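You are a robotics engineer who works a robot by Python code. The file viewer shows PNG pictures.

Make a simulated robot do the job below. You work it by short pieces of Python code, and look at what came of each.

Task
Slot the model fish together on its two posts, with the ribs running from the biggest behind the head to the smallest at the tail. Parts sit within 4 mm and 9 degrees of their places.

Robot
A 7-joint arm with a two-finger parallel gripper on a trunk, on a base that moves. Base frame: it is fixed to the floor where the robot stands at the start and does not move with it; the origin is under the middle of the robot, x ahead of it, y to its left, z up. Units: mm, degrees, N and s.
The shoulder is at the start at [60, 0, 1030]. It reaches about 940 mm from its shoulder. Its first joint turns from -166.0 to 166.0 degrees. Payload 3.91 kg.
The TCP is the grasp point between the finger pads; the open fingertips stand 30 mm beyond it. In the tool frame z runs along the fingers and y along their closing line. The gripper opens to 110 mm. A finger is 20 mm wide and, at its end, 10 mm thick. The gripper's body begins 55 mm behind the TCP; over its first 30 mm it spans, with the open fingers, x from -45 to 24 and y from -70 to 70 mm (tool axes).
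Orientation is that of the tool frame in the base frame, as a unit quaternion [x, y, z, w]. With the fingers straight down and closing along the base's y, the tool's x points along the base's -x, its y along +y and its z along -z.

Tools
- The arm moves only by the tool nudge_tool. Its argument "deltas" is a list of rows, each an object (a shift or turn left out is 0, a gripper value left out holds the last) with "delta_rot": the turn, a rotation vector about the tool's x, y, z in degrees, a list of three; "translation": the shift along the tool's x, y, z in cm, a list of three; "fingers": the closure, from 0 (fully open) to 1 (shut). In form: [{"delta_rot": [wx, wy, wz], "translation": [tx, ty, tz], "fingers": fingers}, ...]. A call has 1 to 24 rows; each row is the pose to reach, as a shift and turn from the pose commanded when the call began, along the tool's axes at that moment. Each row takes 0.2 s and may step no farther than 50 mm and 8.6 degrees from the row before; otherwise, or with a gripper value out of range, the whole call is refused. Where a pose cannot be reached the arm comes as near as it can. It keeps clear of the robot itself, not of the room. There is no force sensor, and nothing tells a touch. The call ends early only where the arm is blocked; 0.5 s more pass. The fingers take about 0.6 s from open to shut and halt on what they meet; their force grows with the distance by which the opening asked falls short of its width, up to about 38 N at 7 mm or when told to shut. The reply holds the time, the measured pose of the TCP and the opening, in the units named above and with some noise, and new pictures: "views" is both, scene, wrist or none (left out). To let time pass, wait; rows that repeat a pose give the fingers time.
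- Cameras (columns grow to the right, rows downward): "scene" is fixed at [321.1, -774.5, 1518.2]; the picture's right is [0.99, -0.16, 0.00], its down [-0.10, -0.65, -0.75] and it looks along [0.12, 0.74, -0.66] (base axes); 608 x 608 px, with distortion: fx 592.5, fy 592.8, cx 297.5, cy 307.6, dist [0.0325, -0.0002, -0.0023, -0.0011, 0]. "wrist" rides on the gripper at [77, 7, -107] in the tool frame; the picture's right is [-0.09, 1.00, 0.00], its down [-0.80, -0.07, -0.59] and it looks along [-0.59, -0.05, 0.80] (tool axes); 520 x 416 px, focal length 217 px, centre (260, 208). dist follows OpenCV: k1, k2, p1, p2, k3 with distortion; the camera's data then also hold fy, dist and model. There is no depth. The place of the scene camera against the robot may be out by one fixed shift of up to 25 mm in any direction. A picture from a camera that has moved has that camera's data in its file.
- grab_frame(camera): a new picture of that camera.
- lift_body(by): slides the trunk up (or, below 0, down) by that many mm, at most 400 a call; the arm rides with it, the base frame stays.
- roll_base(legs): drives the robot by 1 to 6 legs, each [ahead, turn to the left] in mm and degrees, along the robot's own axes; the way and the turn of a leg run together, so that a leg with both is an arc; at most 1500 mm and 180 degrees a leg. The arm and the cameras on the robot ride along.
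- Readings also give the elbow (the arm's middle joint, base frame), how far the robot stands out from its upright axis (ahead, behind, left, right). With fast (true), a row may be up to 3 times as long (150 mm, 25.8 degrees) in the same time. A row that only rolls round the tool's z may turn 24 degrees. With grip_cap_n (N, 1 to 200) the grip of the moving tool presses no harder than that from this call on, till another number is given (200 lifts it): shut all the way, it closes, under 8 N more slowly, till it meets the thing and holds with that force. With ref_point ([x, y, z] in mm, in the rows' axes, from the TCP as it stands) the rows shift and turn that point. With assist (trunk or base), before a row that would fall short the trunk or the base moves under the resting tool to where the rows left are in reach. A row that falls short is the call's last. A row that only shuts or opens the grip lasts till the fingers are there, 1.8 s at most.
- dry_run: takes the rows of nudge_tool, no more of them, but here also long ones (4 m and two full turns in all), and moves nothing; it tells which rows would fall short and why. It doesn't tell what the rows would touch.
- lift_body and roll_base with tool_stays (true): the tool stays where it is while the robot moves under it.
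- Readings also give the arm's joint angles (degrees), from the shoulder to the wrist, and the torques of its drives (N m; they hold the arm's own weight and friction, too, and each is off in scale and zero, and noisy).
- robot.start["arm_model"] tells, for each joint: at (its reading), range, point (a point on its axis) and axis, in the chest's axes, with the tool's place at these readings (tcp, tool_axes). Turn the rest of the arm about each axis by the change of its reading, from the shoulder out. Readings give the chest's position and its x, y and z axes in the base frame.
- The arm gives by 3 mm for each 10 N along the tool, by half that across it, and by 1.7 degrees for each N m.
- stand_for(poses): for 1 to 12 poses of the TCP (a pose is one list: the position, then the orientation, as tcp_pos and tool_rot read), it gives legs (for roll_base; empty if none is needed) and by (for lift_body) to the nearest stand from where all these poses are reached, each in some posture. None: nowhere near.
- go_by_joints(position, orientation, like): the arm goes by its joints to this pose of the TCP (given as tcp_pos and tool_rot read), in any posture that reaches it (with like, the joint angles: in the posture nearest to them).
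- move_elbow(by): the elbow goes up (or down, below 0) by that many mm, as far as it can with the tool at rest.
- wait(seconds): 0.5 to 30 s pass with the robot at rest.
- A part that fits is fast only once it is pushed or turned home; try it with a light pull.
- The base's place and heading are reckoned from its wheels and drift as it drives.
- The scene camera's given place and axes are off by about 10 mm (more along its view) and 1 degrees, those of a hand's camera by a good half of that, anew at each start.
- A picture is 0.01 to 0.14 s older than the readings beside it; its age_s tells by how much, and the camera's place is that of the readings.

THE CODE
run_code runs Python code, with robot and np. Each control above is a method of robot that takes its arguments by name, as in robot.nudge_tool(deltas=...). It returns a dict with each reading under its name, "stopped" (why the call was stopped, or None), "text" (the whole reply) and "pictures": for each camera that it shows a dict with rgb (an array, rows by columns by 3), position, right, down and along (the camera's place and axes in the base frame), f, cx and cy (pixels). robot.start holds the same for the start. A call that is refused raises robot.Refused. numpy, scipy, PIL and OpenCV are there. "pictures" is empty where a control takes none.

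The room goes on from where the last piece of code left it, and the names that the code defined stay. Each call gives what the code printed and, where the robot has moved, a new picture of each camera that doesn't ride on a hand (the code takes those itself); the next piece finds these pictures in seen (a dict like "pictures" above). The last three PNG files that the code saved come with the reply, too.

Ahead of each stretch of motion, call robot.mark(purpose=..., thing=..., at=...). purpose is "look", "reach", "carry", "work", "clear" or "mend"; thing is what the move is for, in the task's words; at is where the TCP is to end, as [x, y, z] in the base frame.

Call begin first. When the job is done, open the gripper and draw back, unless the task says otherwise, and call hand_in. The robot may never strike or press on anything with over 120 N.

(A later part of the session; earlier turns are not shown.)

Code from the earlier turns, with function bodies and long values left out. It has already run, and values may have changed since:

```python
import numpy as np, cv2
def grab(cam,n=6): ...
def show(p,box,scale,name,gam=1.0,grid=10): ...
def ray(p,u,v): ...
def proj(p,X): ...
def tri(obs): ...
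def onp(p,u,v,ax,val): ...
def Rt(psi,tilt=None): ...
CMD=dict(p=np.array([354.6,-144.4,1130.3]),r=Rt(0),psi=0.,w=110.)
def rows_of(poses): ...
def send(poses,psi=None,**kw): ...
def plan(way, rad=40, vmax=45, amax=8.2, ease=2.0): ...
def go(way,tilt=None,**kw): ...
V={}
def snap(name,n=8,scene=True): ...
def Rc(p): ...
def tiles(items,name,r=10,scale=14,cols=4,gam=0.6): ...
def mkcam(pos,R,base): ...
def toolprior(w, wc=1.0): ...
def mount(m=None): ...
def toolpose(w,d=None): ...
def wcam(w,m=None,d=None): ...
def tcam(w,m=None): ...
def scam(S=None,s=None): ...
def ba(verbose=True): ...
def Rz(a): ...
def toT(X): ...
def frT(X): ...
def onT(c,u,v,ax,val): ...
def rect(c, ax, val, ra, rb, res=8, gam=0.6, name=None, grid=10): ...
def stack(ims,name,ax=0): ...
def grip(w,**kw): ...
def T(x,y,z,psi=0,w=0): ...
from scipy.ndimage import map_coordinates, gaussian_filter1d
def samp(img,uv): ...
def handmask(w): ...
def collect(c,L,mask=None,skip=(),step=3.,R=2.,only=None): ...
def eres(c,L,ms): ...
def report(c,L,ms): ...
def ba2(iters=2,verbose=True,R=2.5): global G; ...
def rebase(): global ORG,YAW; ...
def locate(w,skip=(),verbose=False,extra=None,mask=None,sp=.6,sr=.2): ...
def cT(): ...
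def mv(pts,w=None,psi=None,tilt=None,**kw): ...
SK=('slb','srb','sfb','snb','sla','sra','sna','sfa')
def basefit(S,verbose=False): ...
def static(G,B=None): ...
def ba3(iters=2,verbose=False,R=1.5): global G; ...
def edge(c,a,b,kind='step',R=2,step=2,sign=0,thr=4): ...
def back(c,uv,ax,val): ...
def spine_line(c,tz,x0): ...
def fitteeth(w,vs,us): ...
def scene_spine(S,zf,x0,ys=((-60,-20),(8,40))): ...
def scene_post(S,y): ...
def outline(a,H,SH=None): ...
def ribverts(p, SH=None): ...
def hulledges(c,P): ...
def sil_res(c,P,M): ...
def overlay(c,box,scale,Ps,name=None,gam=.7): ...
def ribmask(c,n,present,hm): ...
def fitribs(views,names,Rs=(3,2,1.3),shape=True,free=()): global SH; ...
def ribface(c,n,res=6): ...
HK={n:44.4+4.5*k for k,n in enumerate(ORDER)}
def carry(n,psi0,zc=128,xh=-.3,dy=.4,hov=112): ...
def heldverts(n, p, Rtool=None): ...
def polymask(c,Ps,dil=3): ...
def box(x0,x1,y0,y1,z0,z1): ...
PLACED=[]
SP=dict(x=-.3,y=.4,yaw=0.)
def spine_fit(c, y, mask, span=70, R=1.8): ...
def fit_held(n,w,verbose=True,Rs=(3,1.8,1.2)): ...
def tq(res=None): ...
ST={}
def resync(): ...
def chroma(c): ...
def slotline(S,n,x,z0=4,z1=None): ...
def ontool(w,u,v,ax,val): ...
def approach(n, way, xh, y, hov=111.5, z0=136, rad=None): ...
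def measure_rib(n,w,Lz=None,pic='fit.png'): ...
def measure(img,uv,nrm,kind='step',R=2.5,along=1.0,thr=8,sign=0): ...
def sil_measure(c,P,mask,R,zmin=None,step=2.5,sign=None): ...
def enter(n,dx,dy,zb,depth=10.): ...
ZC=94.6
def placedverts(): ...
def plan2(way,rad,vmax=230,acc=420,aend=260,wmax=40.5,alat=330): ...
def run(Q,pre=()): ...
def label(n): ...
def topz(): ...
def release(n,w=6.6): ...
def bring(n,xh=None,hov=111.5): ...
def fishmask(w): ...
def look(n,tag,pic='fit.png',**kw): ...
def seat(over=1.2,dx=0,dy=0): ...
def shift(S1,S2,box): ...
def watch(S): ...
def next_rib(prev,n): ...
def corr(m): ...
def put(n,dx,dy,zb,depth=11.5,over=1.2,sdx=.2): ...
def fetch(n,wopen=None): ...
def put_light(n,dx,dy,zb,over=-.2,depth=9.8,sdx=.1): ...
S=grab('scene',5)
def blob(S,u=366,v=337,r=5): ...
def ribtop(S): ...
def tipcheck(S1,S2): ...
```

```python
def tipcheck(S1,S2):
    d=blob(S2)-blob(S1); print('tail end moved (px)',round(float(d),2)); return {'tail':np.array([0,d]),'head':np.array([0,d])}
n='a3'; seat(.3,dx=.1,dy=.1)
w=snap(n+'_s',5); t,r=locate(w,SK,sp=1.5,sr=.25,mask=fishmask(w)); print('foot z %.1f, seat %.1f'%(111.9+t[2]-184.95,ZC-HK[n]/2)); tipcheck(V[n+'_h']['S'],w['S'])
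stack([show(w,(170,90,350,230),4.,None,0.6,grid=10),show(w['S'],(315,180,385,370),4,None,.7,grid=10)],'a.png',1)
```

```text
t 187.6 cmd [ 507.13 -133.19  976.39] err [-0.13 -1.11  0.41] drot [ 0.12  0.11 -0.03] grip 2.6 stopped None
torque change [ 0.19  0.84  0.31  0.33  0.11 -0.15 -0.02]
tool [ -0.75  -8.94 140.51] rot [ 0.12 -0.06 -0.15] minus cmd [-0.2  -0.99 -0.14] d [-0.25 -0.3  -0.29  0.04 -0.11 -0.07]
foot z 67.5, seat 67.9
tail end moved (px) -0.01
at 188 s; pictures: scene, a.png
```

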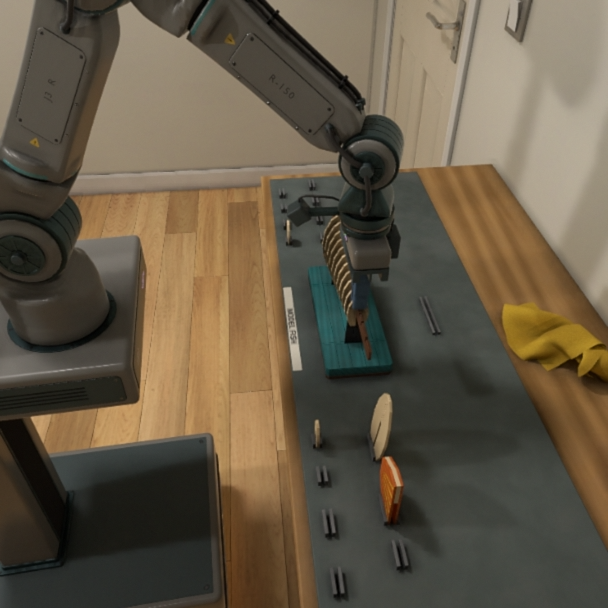

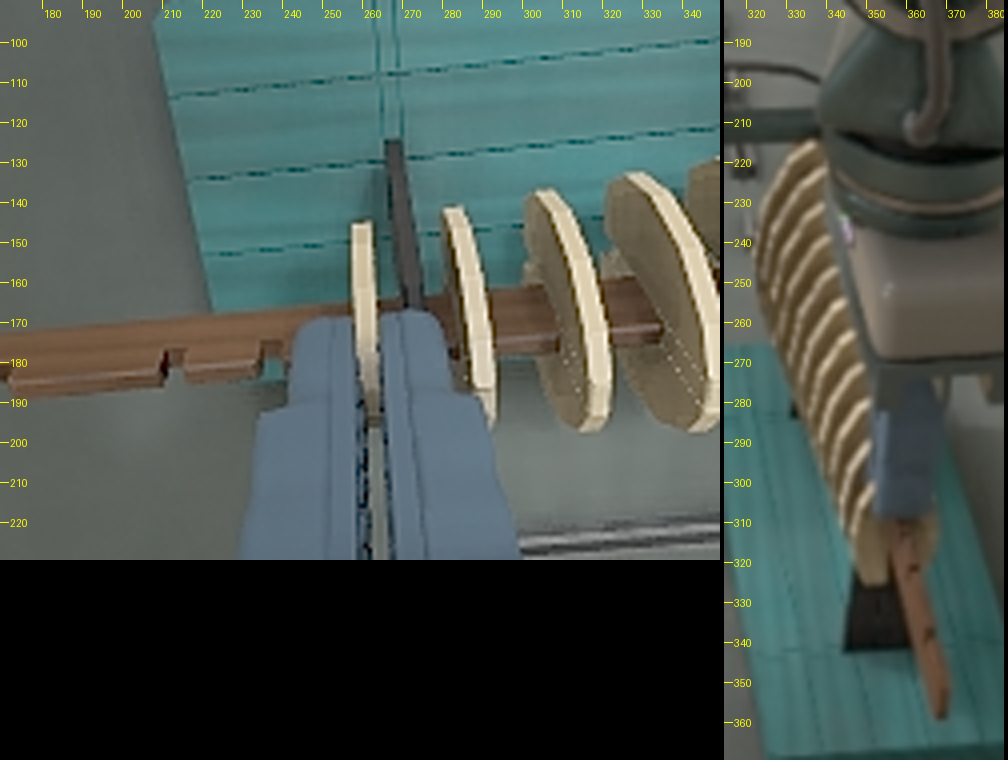

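```python
BIAS=[.3,.4]
m=next_rib('a3','a1')
```

```text
t 188.3 cmd [ 507.13 -133.19  976.39] err [ 0.17 -1.11  0.31] drot [ 0.11 -0.   -0.15] grip 7.4 stopped None
t 192.5 cmd [450.5  188.14 907.28] err [-0.2  -0.74  0.02] drot [-0.32  0.01  0.28] grip 17.5 stopped None
19 rows
outline check 15 1.27
t 193.1 cmd [450.5  188.14 907.28] err [-0.4  -0.54  0.12] drot [-0.32  0.01  0.28] grip 2.8 stopped None
t 197.3 cmd [ 506.37 -151.23 1018.28] err [ 1.13 -1.67 -1.48] drot [-0.11  0.12 -0.03] grip 2.8 stopped None
19 rows
tool [ -0.   -27.68 181.92] rot [-0.    0.15  0.09] minus cmd [ 0.2  -1.68 -0.63] d [-0.18 -0.78  0.11  0.01  0.07  0.09]
rib wrist x 0.33 y -27.66 (n=3) z 110.87 | scene foot z 111.70 slot x 0.29 [0.58 0.33 0.26 0.34]
spine wrist [[-0.76, -0.0, 23.0], [-0.68, 0.31, 24.0]] scene [[-0.99, 0.24, 7.0], [-0.84, 0.13, 5.0]] => dx wrist -1.05 scene -1.21 dy 1.26
at 197 s; pictures: scene, pre.png, fit.png
```

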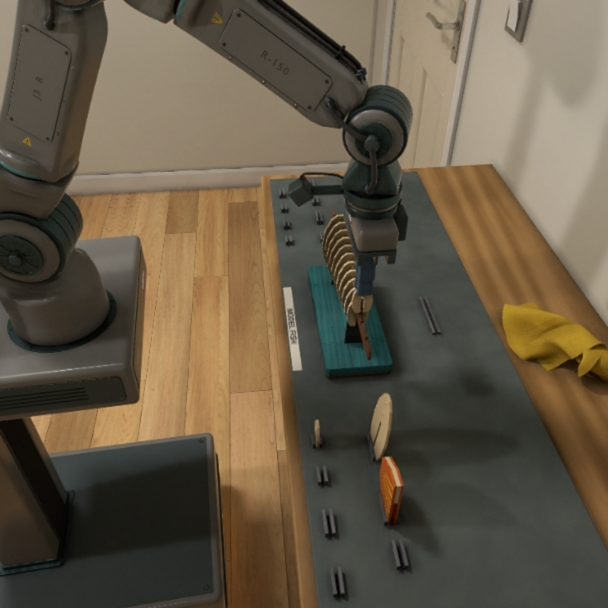

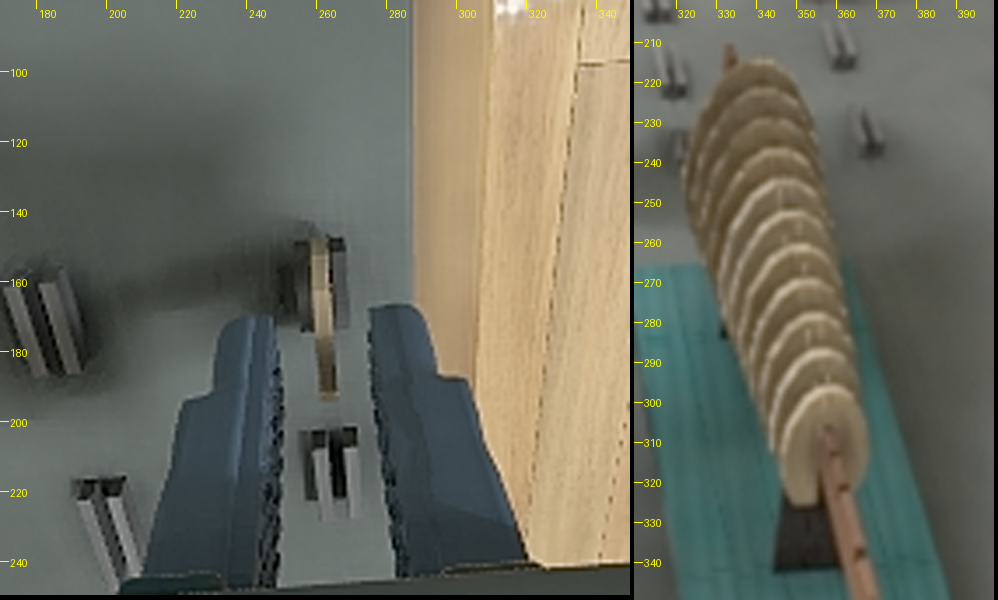

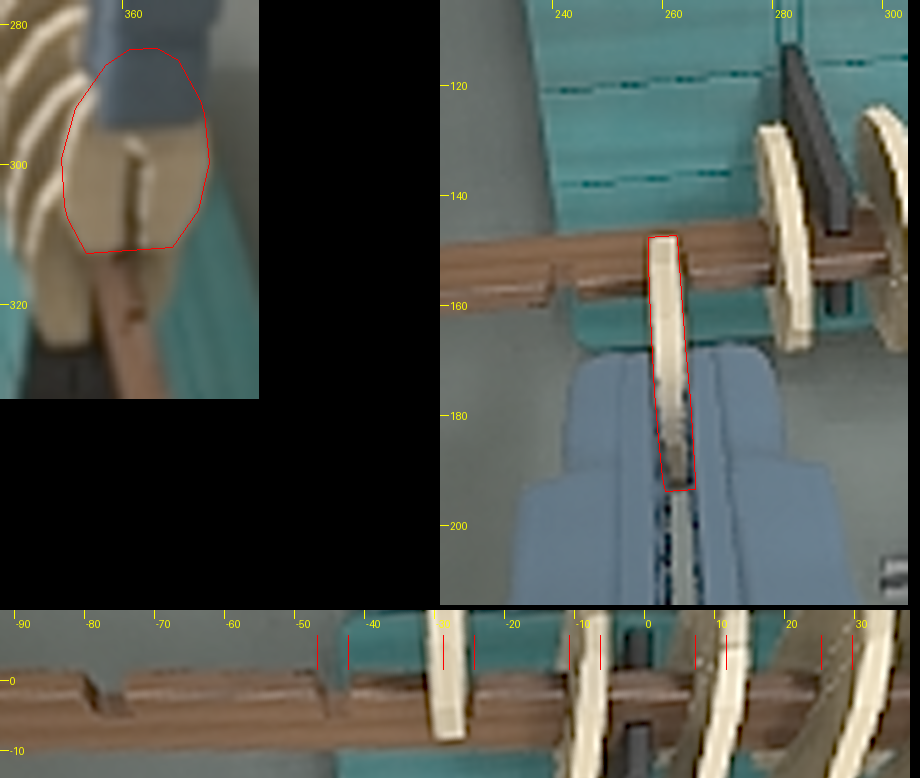

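```python
robot.mark(purpose='work',thing=label('a1'),at=frT([0,-27,141]).tolist())
q=cT()+[-.65,.7,0]; mv([q+[0,0,-1],q+[0,0,-1.8]]); m=look('a1','_h')
```

```text
t 198.0 cmd [ 505.77 -150.49 1016.48] err [ 0.13 -1.11  0.82] drot [-0.11  0.12 -0.03] grip 2.7 stopped None
tool [ -0.09 -26.4  180.65] rot [-0.02  0.11  0.1 ] minus cmd [ 0.76 -1.1  -0.1 ] d [ 0.21 -0.69 -0.56 -0.03  0.04  0.08]
rib wrist x 0.29 y -26.41 (n=3) z 109.60 | scene foot z 110.91 slot x 0.31 [0.41 0.36 0.31 0.22]
spine wrist [[-0.75, -0.09, 23.0], [-0.89, -0.12, 25.0]] scene [[-1.0, 0.21, 7.0], [-1.05, 0.23, 5.0]] => dx wrist -1.11 scene -1.33 dy 0.01
at 198 s; pictures: scene, fit.png
```

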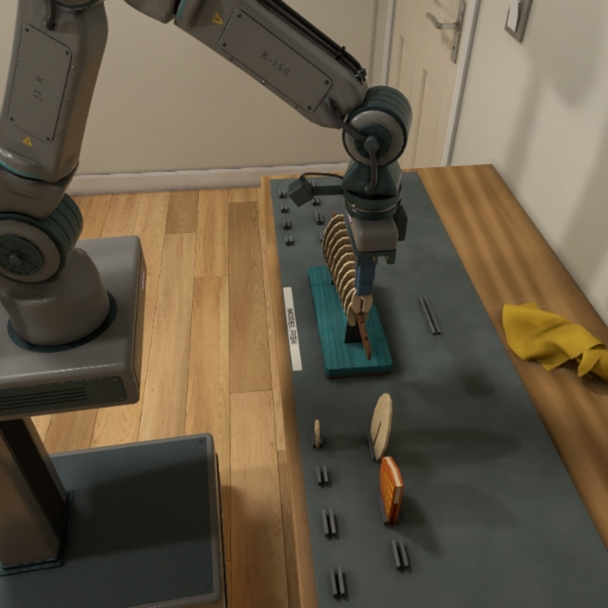

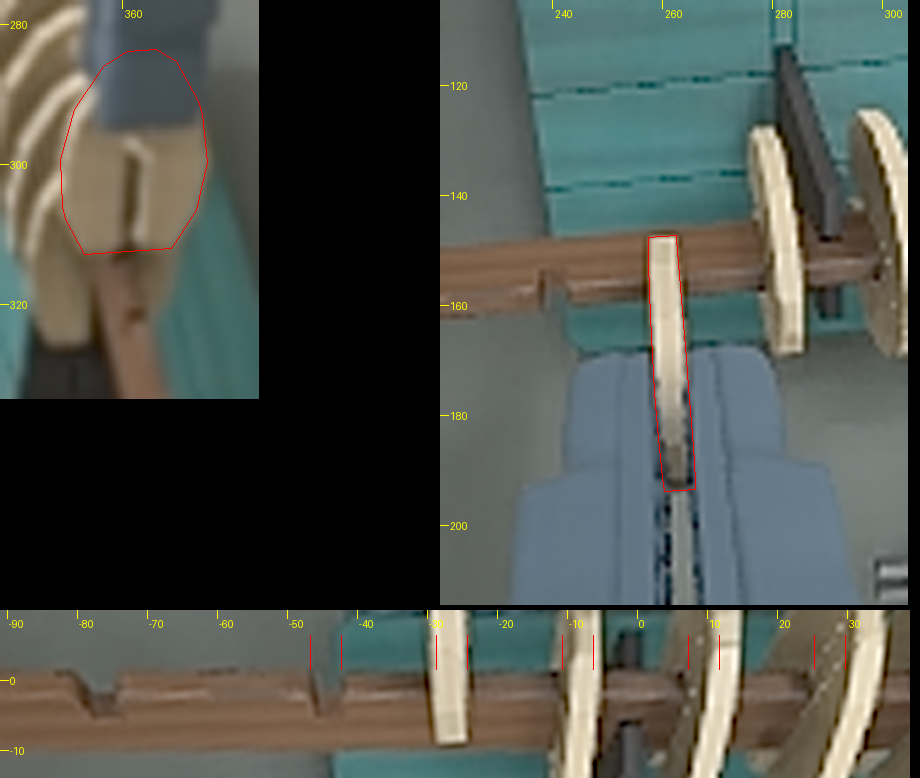

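```python
q=cT()+[-.3,-.1,0]; mv([q+[0,0,-2.5],q+[0,0,-6.5]]); m=look('a1','_n')
tipcheck(V['a1_h']['S'],V['a1_n']['S'])
```

```text
t 198.7 cmd [ 505.46 -150.57 1009.98] err [ 0.54 -0.33  0.12] drot [-0.11  0.12 -0.03] grip 2.7 stopped None
tool [ -1.41 -26.04 173.44] rot [0.01 0.09 0.09] minus cmd [-0.26 -0.64 -0.81] d [-0.25 -0.61 -0.28  0.05  0.03  0.09]
rib wrist x -1.02 y -26.05 (n=3) z 102.39 | scene foot z nan slot x -0.44 [-0.53 -0.52 -0.44 -0.36 -0.34 -0.38]
spine wrist [[-1.06, 0.0, 23.0], [-1.79, 0.97, 17.0]] scene [[-1.14, 0.07, 7.0], [-1.9, 0.87, 5.0]] => dx wrist -0.40 scene -1.08 dy -0.35
tail end moved (px) 0.0
at 199 s; pictures: scene, fit.png
```

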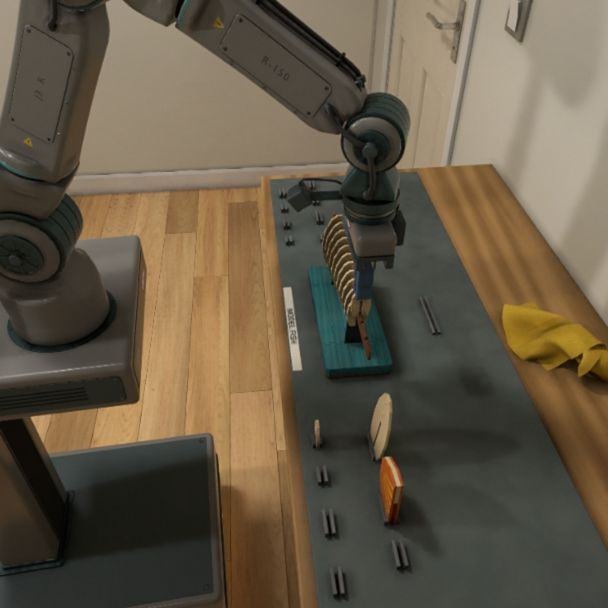

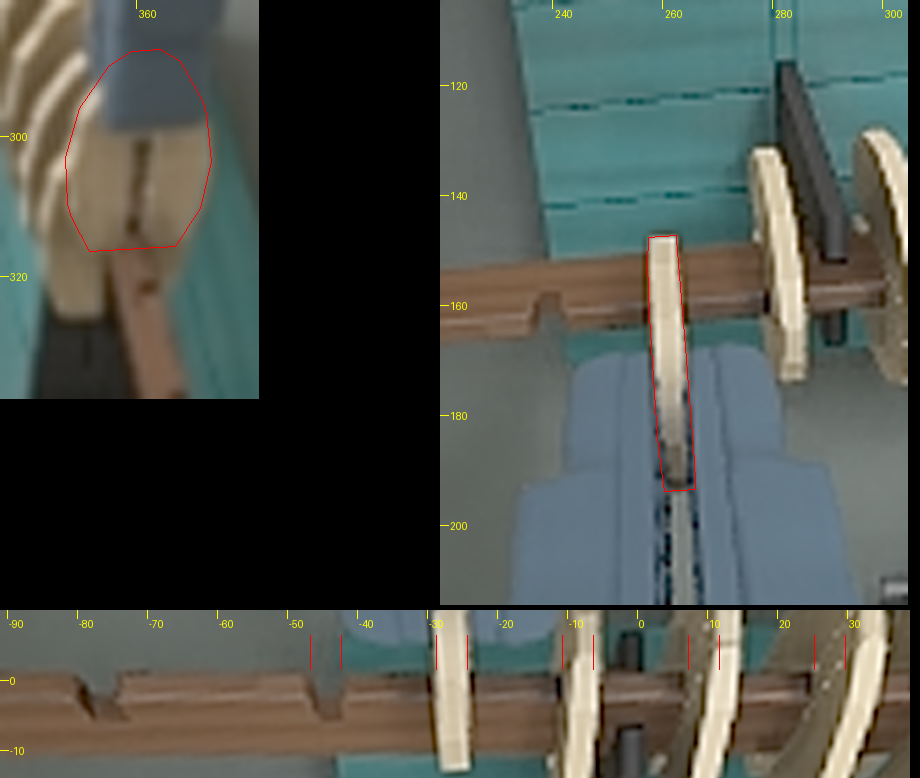

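```python
def finish(n,zb,t0,dx=0,dy=0,over=-.3,ref='_h'):
    # zb: foot height at the present stop, t0: tool height there
    q=cT()+[dx,dy,0]; ez=t0-cT()[2]; ST.update(q=q,zb=zb-ez,n=n,t0=tq())
    mv([q+[0,0,-1.5],q+[0,0,98-(zb-ez)]])
    S=grab('scene',4); d=tipcheck(V[n+ref]['S'],S)['tail'][1]; print(tq()-ST['t0'])
    if abs(d)>.7: print('NOT FREE'); look(n,'_x'); return
    seat(over)
    w=snap(n+'_s',5); t,r=locate(w,SK,sp=1.5,sr=.25,mask=fishmask(w)); print('foot z %.1f, seat %.1f'%(zb+t[2]-t0,ZC-HK[n]/2)); tipcheck(V[n+ref]['S'],w['S'])
    stack([show(w,(170,90,350,230),4.,None,0.6,grid=10),show(w['S'],(315,180,385,370),4,None,.7,grid=10)],'a.png',1)
finish('a1',102.8,173.44,dx=-.05,dy=-.2,over=-.3)
```

```text
t 199.8 cmd [ 505.4  -150.77 1004.37] err [ 0.4  -0.23 -0.27] drot [-0.11  0.12 -0.03] grip 2.7 stopped None
tail end moved (px) 0.03
[ 0.2  -0.85  0.12  0.03  0.04  0.01 -0.01]
t 200.9 cmd [ 505.4  -150.77  976.82] err [-0.8  -0.63  0.48] drot [-0.11  0.12 -0.03] grip 2.7 stopped None
torque change [-0.05  1.06 -0.3   0.49  0.03  0.11 -0.03]
tool [ -1.22 -26.93 141.42] rot [0.01 0.01 0.13] minus cmd [-0.02 -1.33  0.33] d [ 0.34 -0.63  0.27  0.04 -0.05  0.09]
foot z 70.8, seat 70.1
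tail end moved (px) 0.34
at 201 s; pictures: scene, a.png
```

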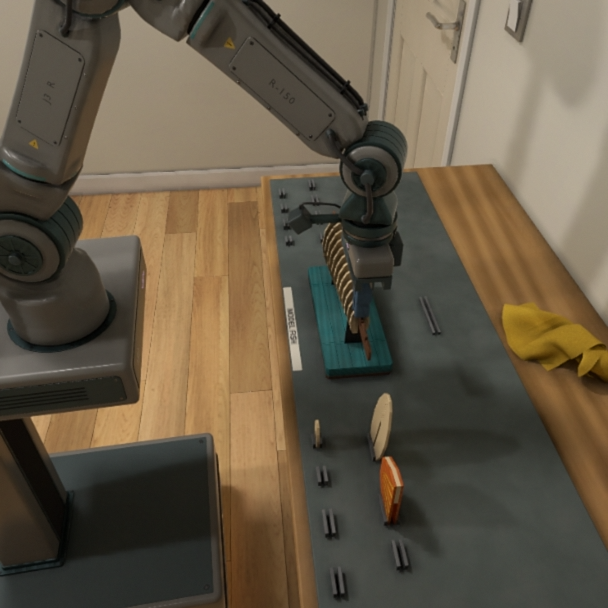

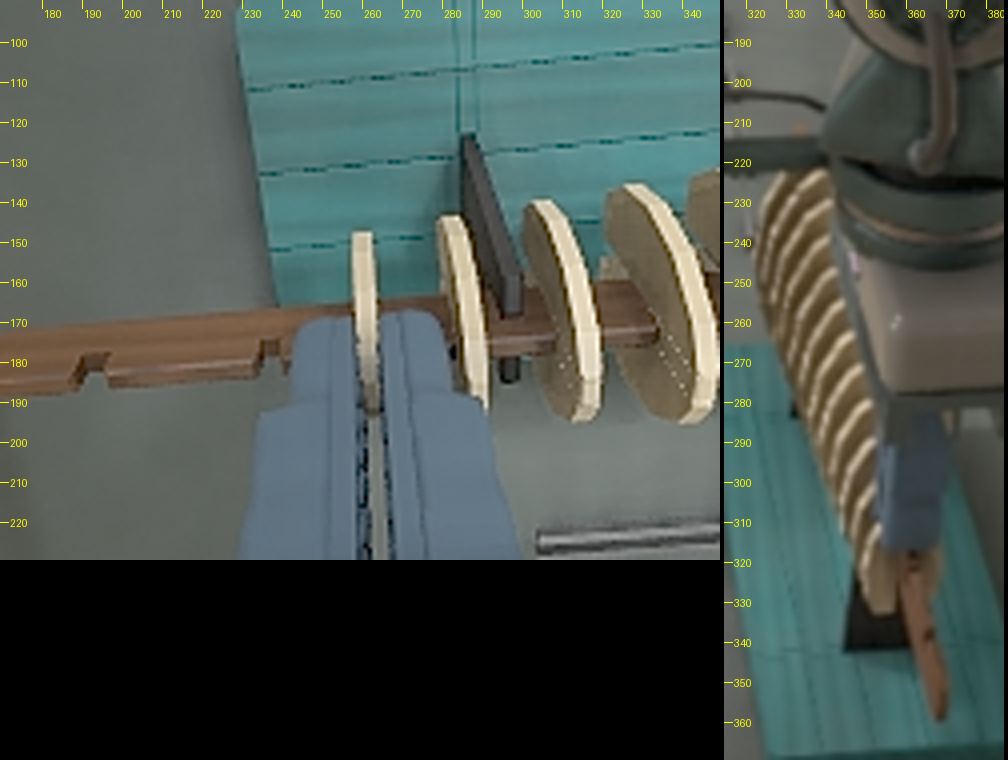

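```python
SP.update(x=-.9,y=.5); BIAS=[.3,.5]
m=next_rib('a1','d1')
```

```text
t 201.6 cmd [ 505.4  -150.77  976.82] err [-0.8  -0.53  0.28] drot [-0.11  0.12 -0.03] grip 7.3 stopped None
t 205.6 cmd [ 421.28 -283.77  903.63] err [0.62 0.07 1.17] drot [-0.08 -0.08  0.12] grip 17.5 stopped None
17 rows
outline check 13 1.41
Traceback (most recent call last):
  File "code99", line 2, in <module>
    m=next_rib('a1','d1')
  File "code75", line 8, in next_rib
    if len(M)<15 or np.median(np.abs(e))>2.5: raise RuntimeError('rib not where expected')
                                              ^^^^^^^^^^^^^^^^^^^^^^^^^^^^^^^^^^^^^^^^^^^^
RuntimeError: rib not where expected
at 206 s; pictures: scene, pre.png
```

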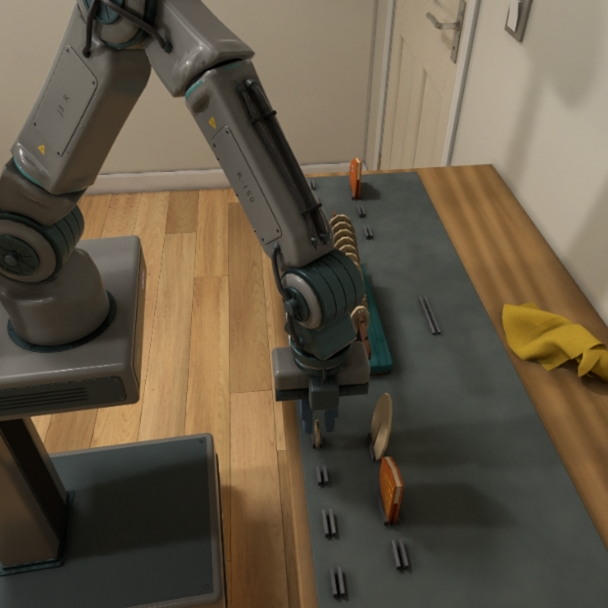

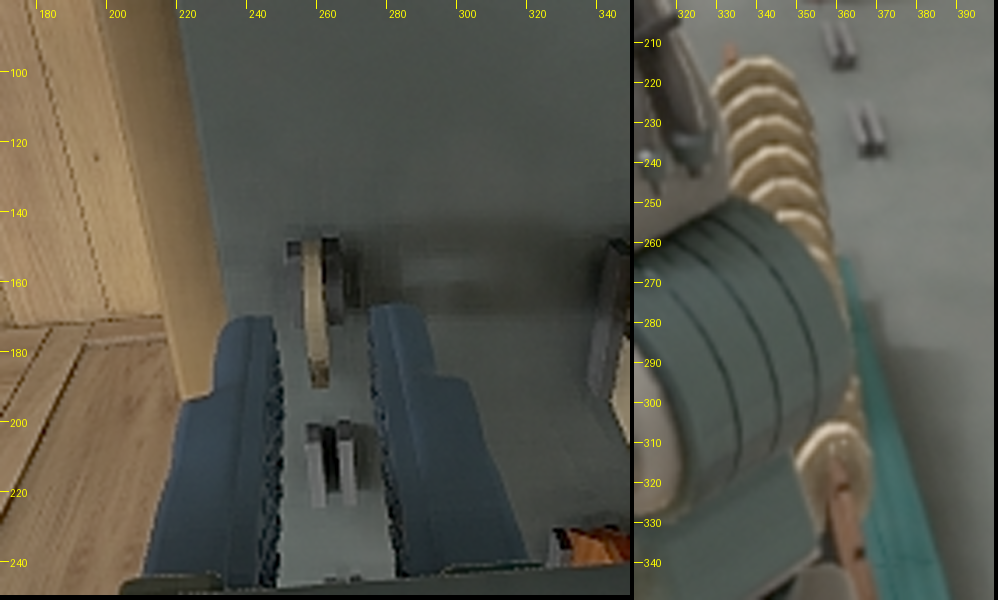

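```python
q=cT()+[-.5,0,-.6]; send([(frT(q),CMD['r'],None),(frT(q),CMD['r'],0)]); bring('d1'); m=look('d1','_h')
```

```text
t 206.3 cmd [ 420.78 -283.74  903.03] err [-0.68 -0.86 -0.23] drot [-0.   -0.16  0.12] grip 2.7 stopped None
t 209.8 cmd [ 504.87 -169.17 1015.13] err [-0.77  0.17 -0.03] drot [-0.11  0.12 -0.15] grip 2.7 stopped None
16 rows
tool [ -1.03 -44.92 178.45] rot [-0.06  0.09 -0.13] minus cmd [-0.43 -0.92 -0.95] d [-0.18 -0.73 -0.91 -0.03  0.03 -0.01]
rib wrist x -1.85 y -45.22 (n=3) z 110.55 | scene foot z 111.99 slot x -1.98 [-1.95 -1.95 -1.97 -1.99]
spine wrist [[-1.01, -0.05, 20.0], [-0.88, -0.31, 23.0]] scene [[-1.16, 0.25, 6.0], [nan, 0.0, 0.0]] => dx wrist 0.90 scene 0.82 dy 0.72
at 210 s; pictures: scene, fit.png
```

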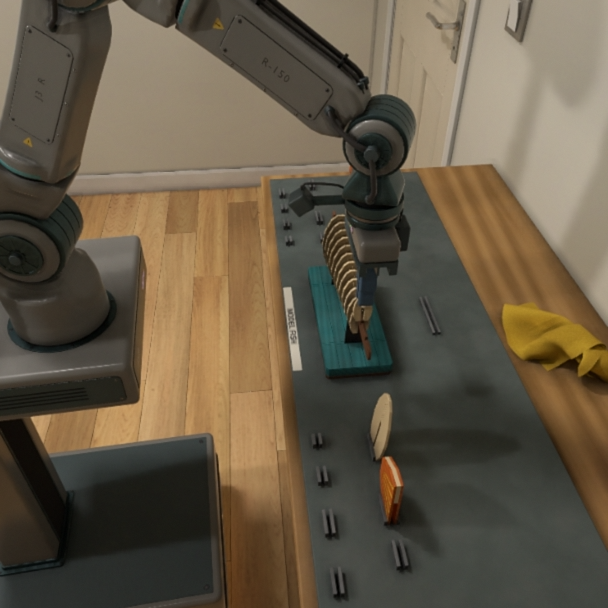

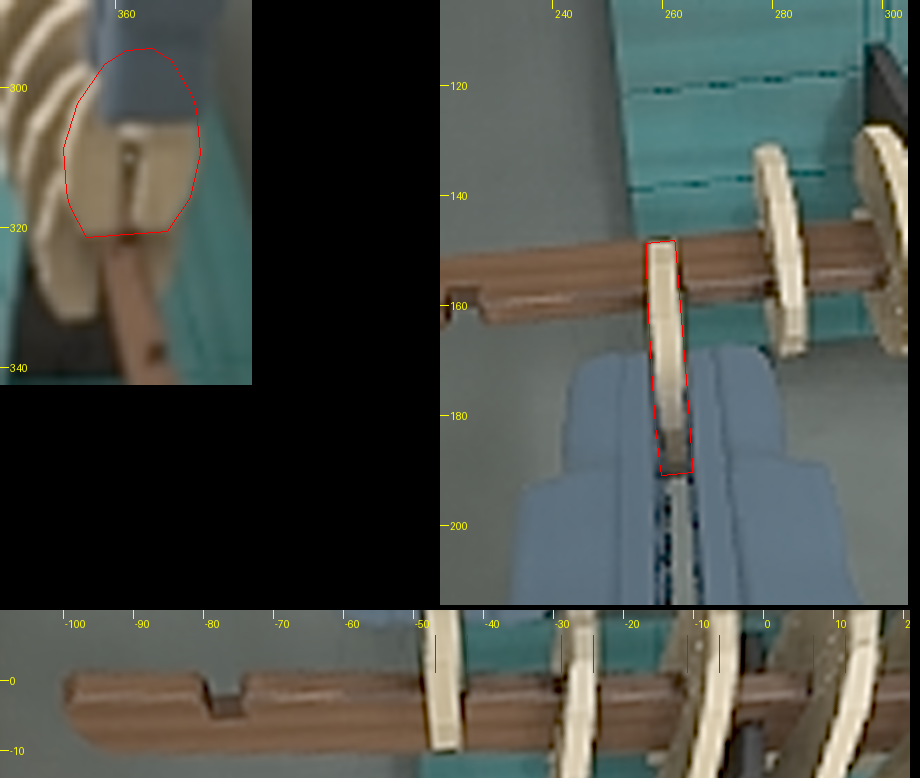

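```python
robot.mark(purpose='work',thing=label('d1'),at=frT([0,-45,140]).tolist())
q=cT()+[.95,.65,0]; mv([q+[0,0,-1],q+[0,0,-4],q+[0,0,-8.3]]); m=look('d1','_n')
tipcheck(V['d1_h']['S'],V['d1_n']['S'])
```

```text
t 210.8 cmd [ 505.86 -168.58 1006.83] err [-0.16  1.38 -0.03] drot [-0.23  0.01 -0.26] grip 2.7 stopped None
tool [  0.13 -43.43 171.01] rot [-0.04  0.   -0.18] minus cmd [-0.22 -0.08 -0.09] d [-0.19 -0.93  0.05  0.06  0.01 -0.02]
rib wrist x -0.62 y -43.70 (n=3) z 103.11 | scene foot z nan slot x -0.73 [-0.57 -0.68 -0.73 -0.81 -0.82]
spine wrist [[-1.08, -0.12, 22.0], [-1.33, -0.05, 14.0]] scene [[-1.22, 0.31, 6.0], [nan, 0.0, 0.0]] => dx wrist -0.59 scene -0.48 dy -0.80
tail end moved (px) 0.0
at 211 s; pictures: scene, fit.png
```

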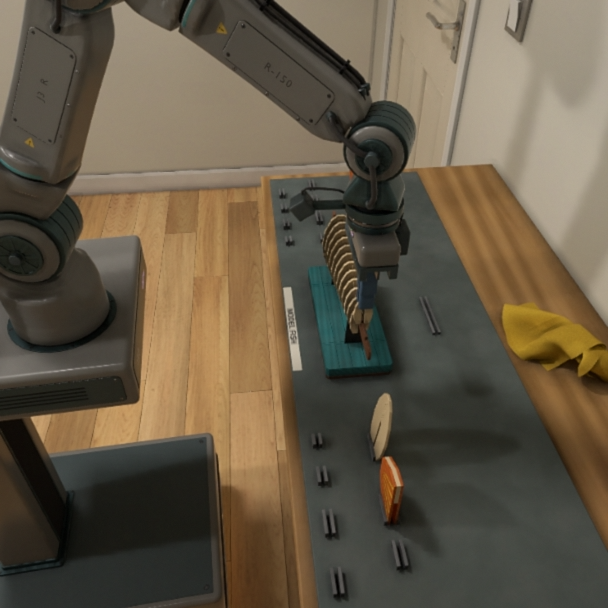

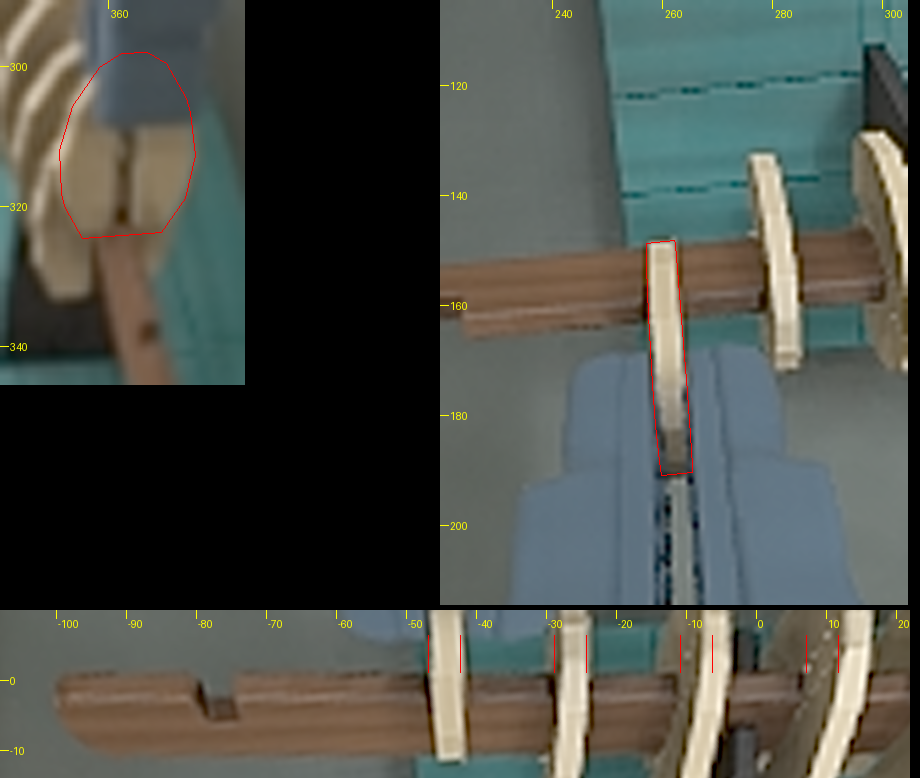

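```python
finish('d1',103.6,171.01,dx=-.45,dy=-.25,over=-.3)
```

```text
t 211.4 cmd [ 505.39 -168.8  1001.14] err [-0.39  0.6   1.96] drot [-0.23  0.01 -0.26] grip 2.7 stopped None
tail end moved (px) -0.01
[ 0.43 -0.11  0.05  0.01 -0.01  0.01 -0.02]
t 212.5 cmd [ 505.39 -168.8   975.84] err [-0.89 -0.    0.46] drot [-0.23  0.01 -0.26] grip 2.7 stopped None
torque change [ 0.16 -0.65 -0.21 -0.34 -0.05  0.19  0.01]
tool [ -0.71 -44.5  140.41] rot [ 0.03 -0.24 -0.19] minus cmd [-0.61 -0.9   0.3 ] d [-0.21 -0.83  0.13  0.09 -0.22 -0.03]
foot z 73.0, seat 72.4
tail end moved (px) 0.04
at 213 s; pictures: scene, a.png
```

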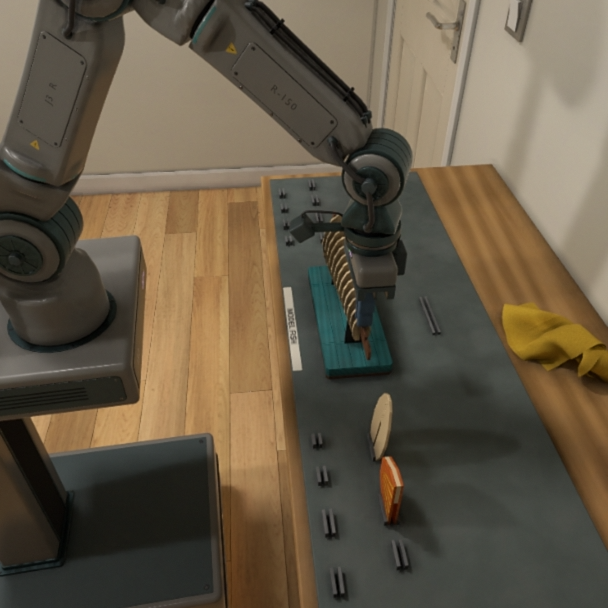

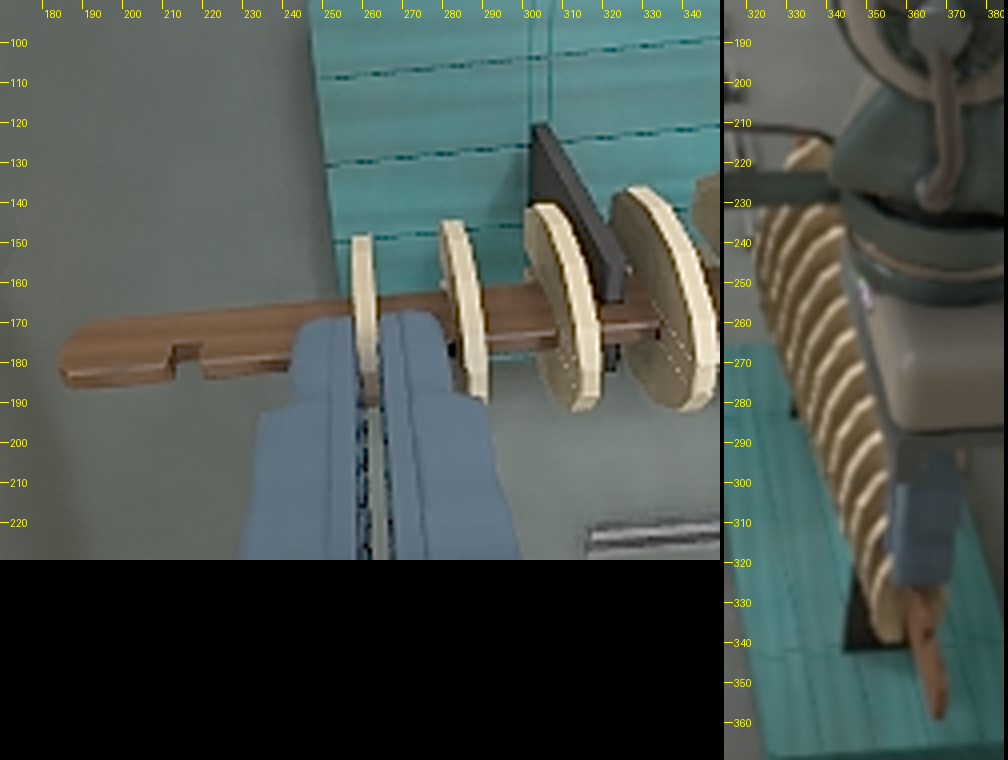

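```python
def enh(p,box,scale):
    q=dict(p); x0,y0,x1,y1=box; im=p['rgb']; lo,hi=np.percentile(im[y0:y1,x0:x1],[1,99.5]); q['rgb']=(im-lo)/(hi-lo)*255; return show(q,box,scale,None,.9,grid=10)
stack([enh(V['w3'],(222,0,282,150),7),enh(V['w2'],(228,0,268,105),9),enh(V['c2_pre'],(250,185,285,250),12)],'a.png',1)
stack([enh(V['w4'],(0,140,50,200),9),enh(V['w14'],(100,150,200,262),6)],'b.png',1)
stack([rect(wcam(V['d3_pre']),0,-7.3,(-300,-220),(-5,100),5,.7),rect(wcam(V['w0']),0,-7.3,(-300,-220),(-5,100),5,.7),rect(wcam(V['w12']),0,76,(440,540),(-5,100),5,.7)],'c.png',1)
```

```text
at 213 s; pictures: a.png, b.png, c.png
```

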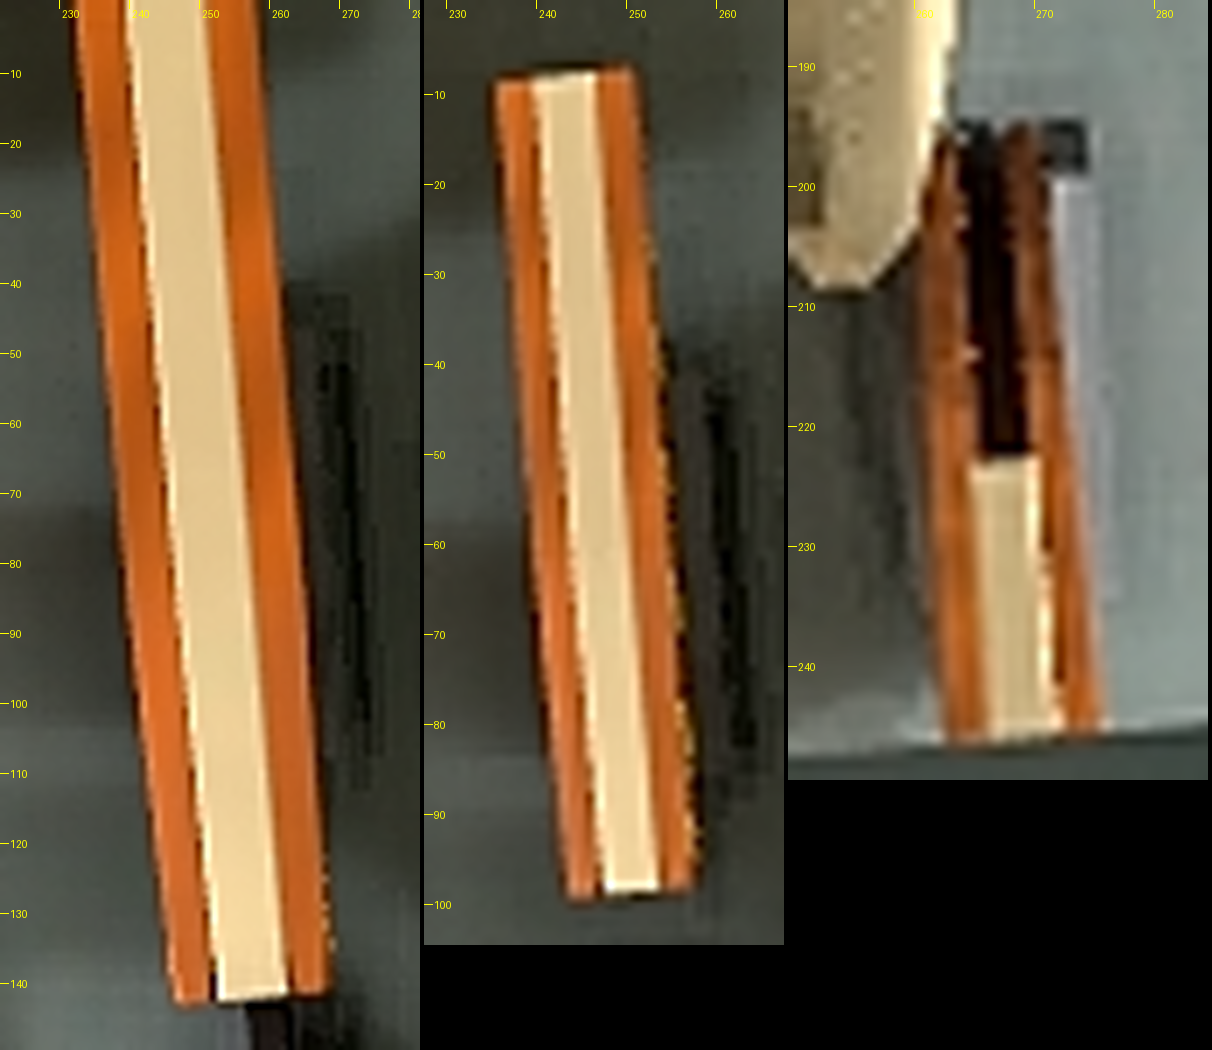

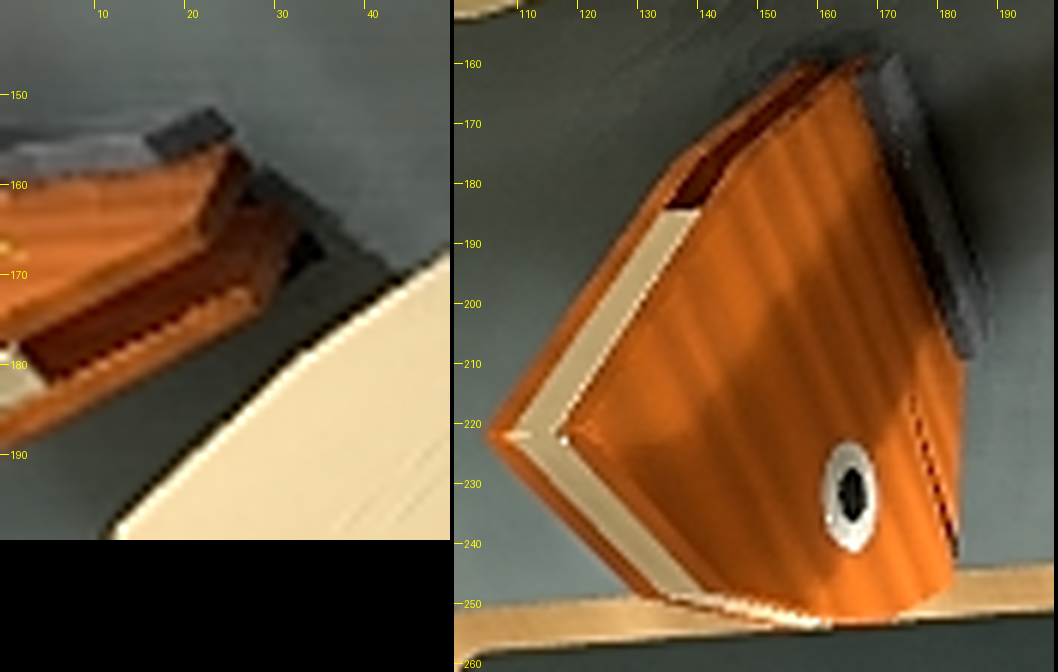

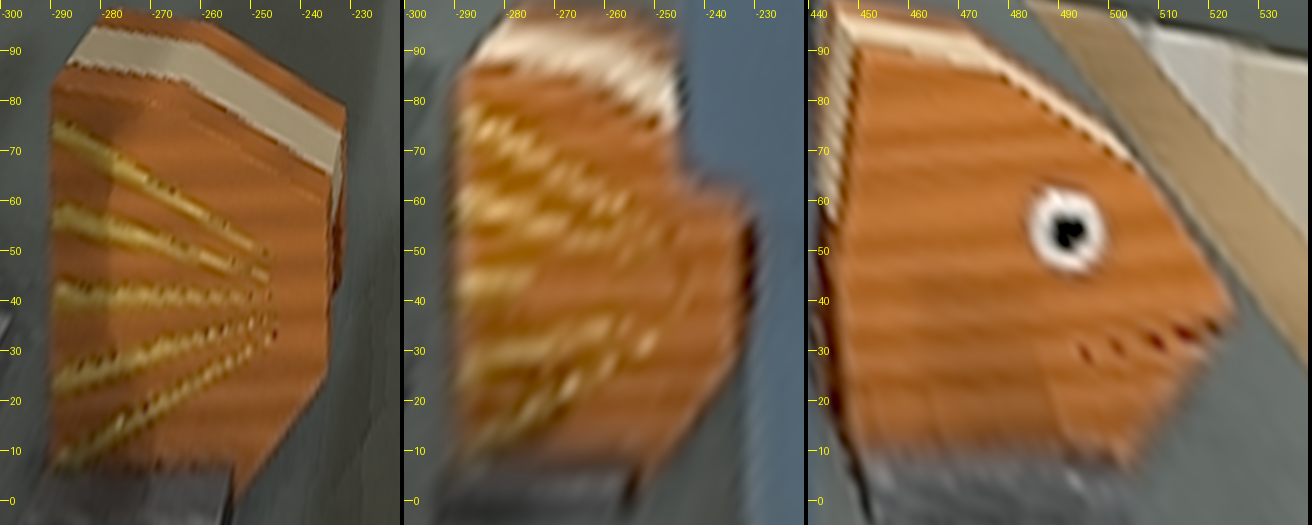

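```python
print(cT(), CMD['psi'], CMD['w'], SP, BIAS, PLACED)
```

```text
[ -0.1  -43.6  140.11] -3.5196421282036887 0.0 {'x': -0.9, 'y': 0.5, 'yaw': 0.0} [0.3, 0.5] ['b4', 'c2', 'd3', 'd4', 'a4', 'a2', 'b1', 'd2', 'c1', 'b2', 'a3', 'a1']
at 213 s; pictures: none, as the robot has not moved
```

```python
SP.update(x=-1.2,y=.7); BIAS[:]=[.3,-.2]
m=next_rib('d1','e1'); print(m, cT())
```

```text
t 213.3 cmd [ 505.39 -168.8   975.84] err [-0.99 -0.4   0.56] drot [-0.23  0.01 -0.26] grip 7.4 stopped None
t 217.2 cmd [ 496.05 -305.99  950.63] err [-0.55 -0.01  0.17] drot [ 0.08 -0.08 -0.21] grip 32.5 stopped None
16 rows
outline check 54 1.04
t 217.8 cmd [ 496.05 -305.99  950.63] err [-0.95 -1.11  1.07] drot [ 0.08 -0.08 -0.21] grip 2.9 stopped None
t 222.2 cmd [ 518.91   63.91 1062.13] err [ 0.09 -0.11 -0.13] drot [ 0.34 -0.13 -0.26] grip 2.8 stopped None
20 rows
tool [ -1.39 190.08 226.07] rot [ 0.18 -0.17 -0.25] minus cmd [-0.49  0.58 -0.33] d [-0.12  0.53 -0.29 -0.01 -0.1  -0.04]
rib wrist x -2.80 y 190.50 (n=3) z 111.18 | scene foot z 114.94 slot x -2.14 [-1.64 -2.02 -2.2  -2.22 -2.24 -2.26 -2.34 -2.39 -2.38 -2.33 -2.28]
spine wrist [[-0.61, 0.09, 12.0], [-0.66, -0.14, 15.0]] scene [[nan, 0.0, 0.0], [nan, 0.0, 0.0]] => dx wrist 2.16 scene nan dy -0.80
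{'x': array([ -2.8 , 190.5 , 111.18,  -0.17,   0.18,  -0.25]), 'dxw': np.float64(2.1618207768042264), 'dxs': np.float64(nan), 'dy': np.float64(-0.7998886213301546), 'sw': np.float64(-0.6374803631656013), 'ss': np.float64(nan), 't': array([ -1.39, 190.08, 226.07]), 'zs': np.float64(114.93847776192081)} [ -0.9 189.5 226.4]
at 222 s; pictures: scene, pre.png, fit.png
```

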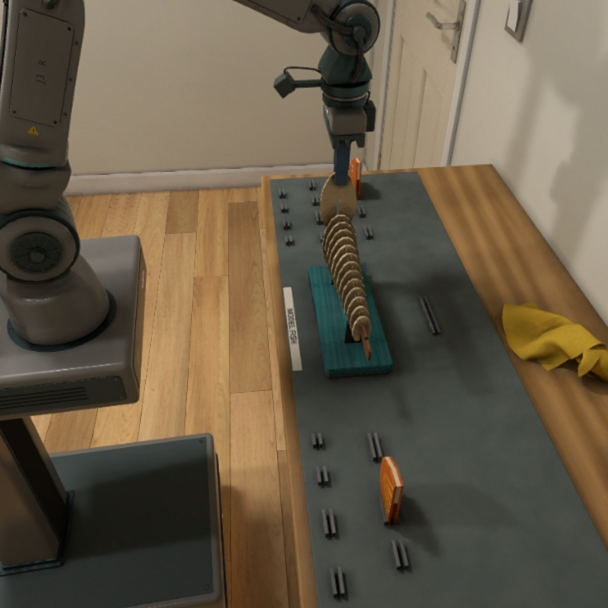

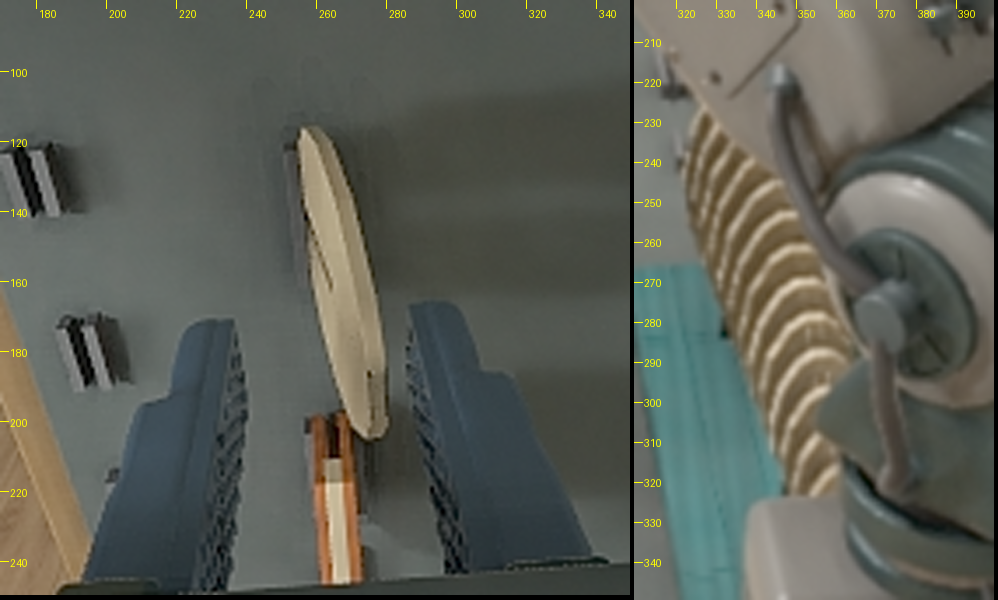

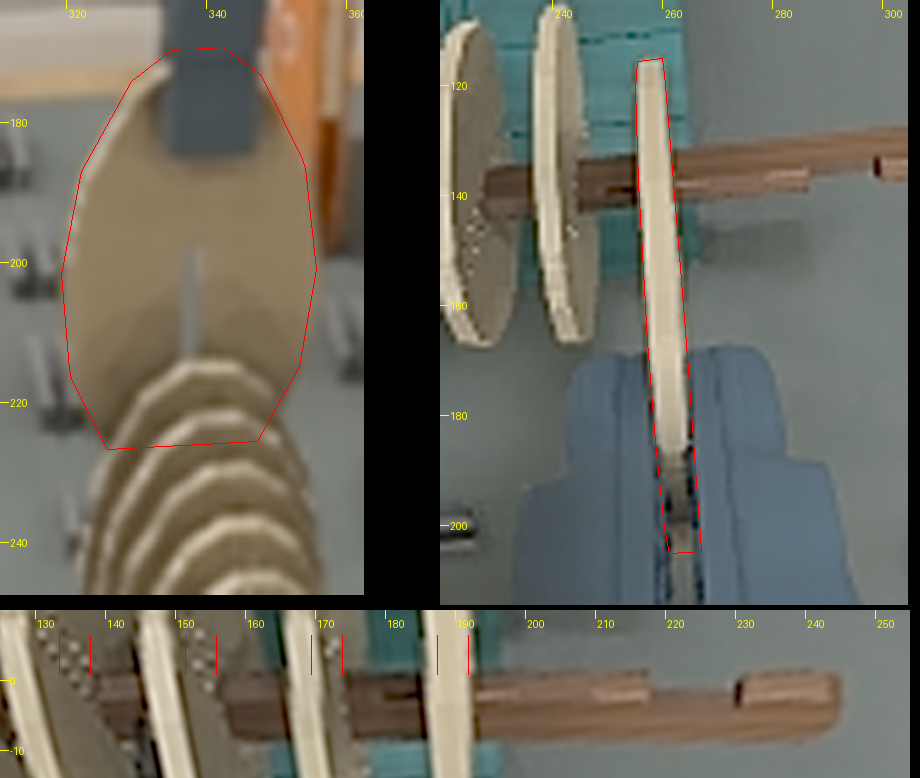

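```python
w=V['e1_h']; show(w,(215,95,325,225),8,'a.png',.8,grid=10)
w=V['e1_pre']; show(w,(240,185,290,255),14,'b.png',.6,grid=10)
```

```text
at 222 s; pictures: a.png, b.png
```

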